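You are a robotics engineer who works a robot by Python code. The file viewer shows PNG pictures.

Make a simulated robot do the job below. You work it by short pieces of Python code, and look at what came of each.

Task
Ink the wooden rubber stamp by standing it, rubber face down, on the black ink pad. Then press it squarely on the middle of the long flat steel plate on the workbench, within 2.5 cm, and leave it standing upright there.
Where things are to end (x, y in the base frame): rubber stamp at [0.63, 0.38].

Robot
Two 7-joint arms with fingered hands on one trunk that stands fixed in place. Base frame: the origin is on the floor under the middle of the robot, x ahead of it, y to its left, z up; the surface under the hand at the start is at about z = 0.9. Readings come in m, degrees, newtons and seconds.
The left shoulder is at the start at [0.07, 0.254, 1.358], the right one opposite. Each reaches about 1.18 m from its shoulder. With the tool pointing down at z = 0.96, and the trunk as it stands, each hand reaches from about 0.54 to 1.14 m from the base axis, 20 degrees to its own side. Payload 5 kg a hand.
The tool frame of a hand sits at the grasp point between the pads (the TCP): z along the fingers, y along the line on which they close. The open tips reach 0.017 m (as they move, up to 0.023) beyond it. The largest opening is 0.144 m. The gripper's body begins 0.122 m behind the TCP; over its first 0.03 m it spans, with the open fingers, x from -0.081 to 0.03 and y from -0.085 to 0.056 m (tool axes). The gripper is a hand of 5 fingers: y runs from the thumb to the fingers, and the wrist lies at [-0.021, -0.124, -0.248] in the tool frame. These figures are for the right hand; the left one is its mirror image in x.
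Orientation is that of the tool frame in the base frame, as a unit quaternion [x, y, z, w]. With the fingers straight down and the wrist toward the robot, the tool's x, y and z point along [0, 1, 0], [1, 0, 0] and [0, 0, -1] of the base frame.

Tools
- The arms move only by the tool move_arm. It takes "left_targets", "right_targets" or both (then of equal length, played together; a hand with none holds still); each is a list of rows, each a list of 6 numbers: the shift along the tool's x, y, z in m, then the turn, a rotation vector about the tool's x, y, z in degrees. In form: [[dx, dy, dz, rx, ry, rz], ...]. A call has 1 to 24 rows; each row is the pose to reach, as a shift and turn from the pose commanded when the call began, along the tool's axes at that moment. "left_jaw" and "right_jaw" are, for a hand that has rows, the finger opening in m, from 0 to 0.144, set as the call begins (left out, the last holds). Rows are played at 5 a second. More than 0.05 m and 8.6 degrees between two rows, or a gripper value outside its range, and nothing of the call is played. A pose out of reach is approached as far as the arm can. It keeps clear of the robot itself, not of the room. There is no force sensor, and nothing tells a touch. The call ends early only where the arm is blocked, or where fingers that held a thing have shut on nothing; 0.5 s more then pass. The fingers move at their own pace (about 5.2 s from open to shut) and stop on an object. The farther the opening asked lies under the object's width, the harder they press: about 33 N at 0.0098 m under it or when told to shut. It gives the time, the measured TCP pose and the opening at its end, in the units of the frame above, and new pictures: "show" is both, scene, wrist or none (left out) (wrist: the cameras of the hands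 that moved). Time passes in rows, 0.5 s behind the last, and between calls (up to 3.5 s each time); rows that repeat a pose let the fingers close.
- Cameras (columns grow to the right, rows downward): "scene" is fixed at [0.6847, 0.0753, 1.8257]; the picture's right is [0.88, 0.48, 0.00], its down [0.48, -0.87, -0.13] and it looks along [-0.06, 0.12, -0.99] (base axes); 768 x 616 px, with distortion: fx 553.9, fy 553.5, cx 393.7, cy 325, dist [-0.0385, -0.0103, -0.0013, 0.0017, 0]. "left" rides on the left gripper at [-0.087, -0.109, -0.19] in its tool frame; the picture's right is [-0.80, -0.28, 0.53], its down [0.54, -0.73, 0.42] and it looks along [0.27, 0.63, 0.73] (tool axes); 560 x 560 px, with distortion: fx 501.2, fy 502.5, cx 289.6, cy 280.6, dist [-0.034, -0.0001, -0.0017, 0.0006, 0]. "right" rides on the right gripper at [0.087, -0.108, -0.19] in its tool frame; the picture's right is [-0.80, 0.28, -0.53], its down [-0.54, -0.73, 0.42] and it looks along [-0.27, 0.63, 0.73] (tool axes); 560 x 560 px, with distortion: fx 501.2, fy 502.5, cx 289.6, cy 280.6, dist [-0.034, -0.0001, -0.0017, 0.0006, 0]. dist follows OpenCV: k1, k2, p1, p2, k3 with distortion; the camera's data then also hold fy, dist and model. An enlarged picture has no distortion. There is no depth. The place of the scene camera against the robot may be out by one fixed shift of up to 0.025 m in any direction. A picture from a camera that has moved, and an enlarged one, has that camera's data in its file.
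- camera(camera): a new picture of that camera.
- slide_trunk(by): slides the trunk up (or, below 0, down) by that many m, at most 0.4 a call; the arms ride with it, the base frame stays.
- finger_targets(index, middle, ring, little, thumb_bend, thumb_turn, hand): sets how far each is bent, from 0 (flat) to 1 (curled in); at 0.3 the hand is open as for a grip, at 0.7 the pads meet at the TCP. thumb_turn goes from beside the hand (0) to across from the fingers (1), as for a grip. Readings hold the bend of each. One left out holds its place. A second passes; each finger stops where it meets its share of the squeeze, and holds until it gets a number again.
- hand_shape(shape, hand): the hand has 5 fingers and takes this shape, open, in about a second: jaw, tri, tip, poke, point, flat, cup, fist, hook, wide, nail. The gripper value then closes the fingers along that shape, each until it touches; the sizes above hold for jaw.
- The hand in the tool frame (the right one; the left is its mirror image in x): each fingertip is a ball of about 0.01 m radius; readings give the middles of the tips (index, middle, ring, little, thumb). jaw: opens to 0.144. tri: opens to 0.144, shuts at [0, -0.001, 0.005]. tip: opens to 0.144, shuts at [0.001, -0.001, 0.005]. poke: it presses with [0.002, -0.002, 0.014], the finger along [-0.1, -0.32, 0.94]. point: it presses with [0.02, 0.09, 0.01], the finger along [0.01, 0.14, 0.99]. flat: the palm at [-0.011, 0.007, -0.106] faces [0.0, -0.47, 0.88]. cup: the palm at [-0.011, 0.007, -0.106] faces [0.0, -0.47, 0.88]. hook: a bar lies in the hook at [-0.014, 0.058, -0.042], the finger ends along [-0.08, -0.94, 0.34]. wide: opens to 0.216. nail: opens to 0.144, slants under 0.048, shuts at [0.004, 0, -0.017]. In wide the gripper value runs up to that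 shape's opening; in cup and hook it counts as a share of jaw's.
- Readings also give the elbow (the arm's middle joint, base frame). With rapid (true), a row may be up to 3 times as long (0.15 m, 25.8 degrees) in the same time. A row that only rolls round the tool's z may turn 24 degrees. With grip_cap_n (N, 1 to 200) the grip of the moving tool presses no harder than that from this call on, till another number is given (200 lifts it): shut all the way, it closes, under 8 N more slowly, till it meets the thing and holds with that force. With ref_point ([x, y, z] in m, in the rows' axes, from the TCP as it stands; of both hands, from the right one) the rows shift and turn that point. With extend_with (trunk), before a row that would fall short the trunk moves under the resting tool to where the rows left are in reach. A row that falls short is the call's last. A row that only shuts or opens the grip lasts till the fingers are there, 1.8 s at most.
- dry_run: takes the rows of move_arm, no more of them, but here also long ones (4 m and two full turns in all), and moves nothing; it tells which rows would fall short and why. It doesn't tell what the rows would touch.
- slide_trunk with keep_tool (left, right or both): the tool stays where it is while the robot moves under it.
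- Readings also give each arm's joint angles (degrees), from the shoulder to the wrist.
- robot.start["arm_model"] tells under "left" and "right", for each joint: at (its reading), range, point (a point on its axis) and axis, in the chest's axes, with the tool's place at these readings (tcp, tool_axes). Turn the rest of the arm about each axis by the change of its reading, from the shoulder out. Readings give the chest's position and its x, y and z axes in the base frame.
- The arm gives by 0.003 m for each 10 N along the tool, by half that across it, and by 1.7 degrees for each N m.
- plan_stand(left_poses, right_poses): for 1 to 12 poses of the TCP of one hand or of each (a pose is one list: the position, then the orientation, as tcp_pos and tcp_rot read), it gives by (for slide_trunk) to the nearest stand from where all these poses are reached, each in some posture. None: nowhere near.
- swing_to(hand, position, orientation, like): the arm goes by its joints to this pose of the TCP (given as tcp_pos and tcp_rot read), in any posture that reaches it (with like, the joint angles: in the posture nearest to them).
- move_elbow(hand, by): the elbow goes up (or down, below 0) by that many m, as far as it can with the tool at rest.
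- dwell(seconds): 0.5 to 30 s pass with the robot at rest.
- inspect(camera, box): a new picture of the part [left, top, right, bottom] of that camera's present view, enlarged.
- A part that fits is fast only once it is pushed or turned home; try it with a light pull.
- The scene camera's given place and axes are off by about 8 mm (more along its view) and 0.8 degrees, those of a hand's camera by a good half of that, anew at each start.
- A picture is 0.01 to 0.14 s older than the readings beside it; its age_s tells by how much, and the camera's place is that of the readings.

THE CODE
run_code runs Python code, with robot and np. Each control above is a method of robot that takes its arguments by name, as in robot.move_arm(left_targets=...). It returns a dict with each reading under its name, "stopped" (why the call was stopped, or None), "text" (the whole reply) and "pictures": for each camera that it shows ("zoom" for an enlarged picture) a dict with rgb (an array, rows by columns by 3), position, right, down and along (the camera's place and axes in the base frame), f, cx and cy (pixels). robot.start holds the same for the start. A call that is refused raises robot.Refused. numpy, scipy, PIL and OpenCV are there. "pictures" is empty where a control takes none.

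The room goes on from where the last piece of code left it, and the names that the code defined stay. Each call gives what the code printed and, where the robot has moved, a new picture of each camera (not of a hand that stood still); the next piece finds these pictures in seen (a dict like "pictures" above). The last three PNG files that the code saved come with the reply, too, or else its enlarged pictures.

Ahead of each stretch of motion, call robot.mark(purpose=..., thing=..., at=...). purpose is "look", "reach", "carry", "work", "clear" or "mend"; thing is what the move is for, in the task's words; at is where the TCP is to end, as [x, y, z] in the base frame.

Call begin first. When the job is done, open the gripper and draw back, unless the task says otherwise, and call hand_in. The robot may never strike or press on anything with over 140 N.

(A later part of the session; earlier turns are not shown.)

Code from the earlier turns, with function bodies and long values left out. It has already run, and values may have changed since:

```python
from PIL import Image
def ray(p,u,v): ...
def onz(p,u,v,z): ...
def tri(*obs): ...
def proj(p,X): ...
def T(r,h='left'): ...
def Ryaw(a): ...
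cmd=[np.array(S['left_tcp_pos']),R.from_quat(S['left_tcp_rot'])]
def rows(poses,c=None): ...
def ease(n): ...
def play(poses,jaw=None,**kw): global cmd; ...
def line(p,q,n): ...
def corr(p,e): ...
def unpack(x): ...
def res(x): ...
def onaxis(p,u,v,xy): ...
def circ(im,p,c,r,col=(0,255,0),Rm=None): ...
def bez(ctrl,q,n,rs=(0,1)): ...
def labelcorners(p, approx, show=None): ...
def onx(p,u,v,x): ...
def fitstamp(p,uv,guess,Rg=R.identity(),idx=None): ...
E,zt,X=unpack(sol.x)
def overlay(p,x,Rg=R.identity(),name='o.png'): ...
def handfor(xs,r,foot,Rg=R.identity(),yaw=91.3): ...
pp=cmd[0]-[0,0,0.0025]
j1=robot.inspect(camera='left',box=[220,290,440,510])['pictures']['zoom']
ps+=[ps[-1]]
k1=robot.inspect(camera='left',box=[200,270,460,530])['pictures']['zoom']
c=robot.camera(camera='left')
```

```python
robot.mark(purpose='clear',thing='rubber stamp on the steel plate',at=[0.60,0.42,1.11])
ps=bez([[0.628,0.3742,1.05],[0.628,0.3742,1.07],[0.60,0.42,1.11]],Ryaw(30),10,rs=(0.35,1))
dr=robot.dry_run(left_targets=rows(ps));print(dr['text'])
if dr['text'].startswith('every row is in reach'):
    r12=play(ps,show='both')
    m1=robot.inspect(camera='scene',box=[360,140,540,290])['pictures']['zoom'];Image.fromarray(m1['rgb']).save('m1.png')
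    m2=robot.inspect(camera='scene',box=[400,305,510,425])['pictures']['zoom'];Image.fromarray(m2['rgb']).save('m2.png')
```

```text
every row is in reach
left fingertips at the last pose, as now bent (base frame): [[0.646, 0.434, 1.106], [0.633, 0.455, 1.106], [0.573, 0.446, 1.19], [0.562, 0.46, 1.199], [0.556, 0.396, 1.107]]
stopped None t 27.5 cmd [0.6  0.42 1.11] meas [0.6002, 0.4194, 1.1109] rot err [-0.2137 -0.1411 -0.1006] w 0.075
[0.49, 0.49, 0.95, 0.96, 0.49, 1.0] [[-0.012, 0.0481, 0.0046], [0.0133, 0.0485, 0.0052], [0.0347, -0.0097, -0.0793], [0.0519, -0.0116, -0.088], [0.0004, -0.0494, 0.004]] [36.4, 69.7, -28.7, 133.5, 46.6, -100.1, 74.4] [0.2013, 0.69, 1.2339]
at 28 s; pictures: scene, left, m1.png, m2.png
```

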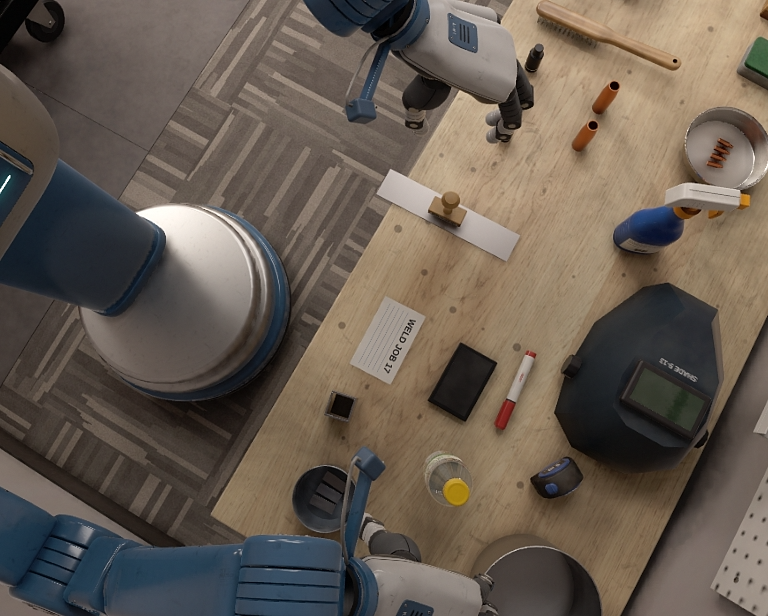

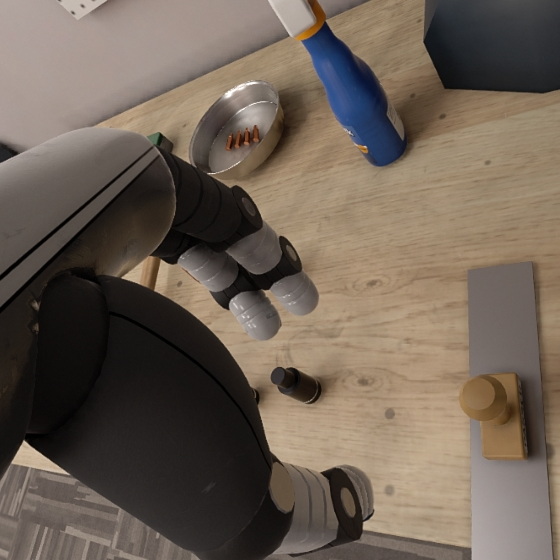

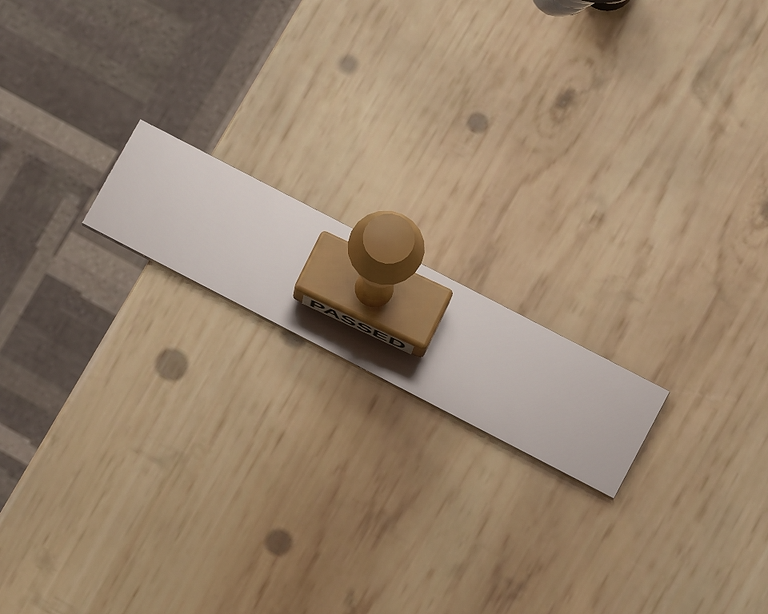

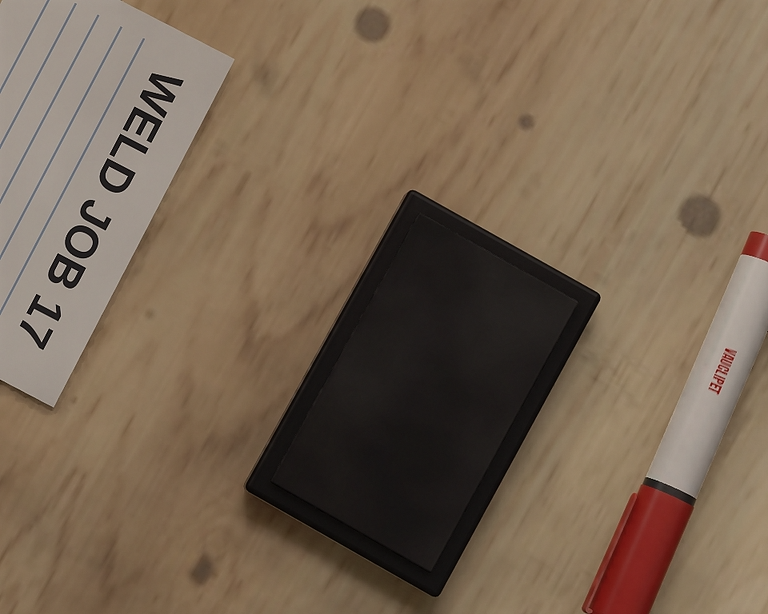

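```python
m1c=corr(m1,E['S'])
sc=np.mean([onz(m1c,u,v,0.922) for u,v in [(323,230),(454,291),(426,348),(293,288)]],0)
pm=np.mean([onz(m1c,u,v,0.9055) for u,v in [(141,120),(669,392),(614,498),(82,222)]],0)
print(sc,pm,np.linalg.norm((sc-pm)[:2]),np.linalg.norm(sc[:2]-[0.63,0.38]))
```

```text
[0.626  0.3752 0.922 ] [0.6284 0.3744 0.9055] 0.0024781588805578778 0.00620400396193673
at 28 s; pictures: none, as the robot has not moved
```

Request:
hand_in()

```text
Handed in.
```

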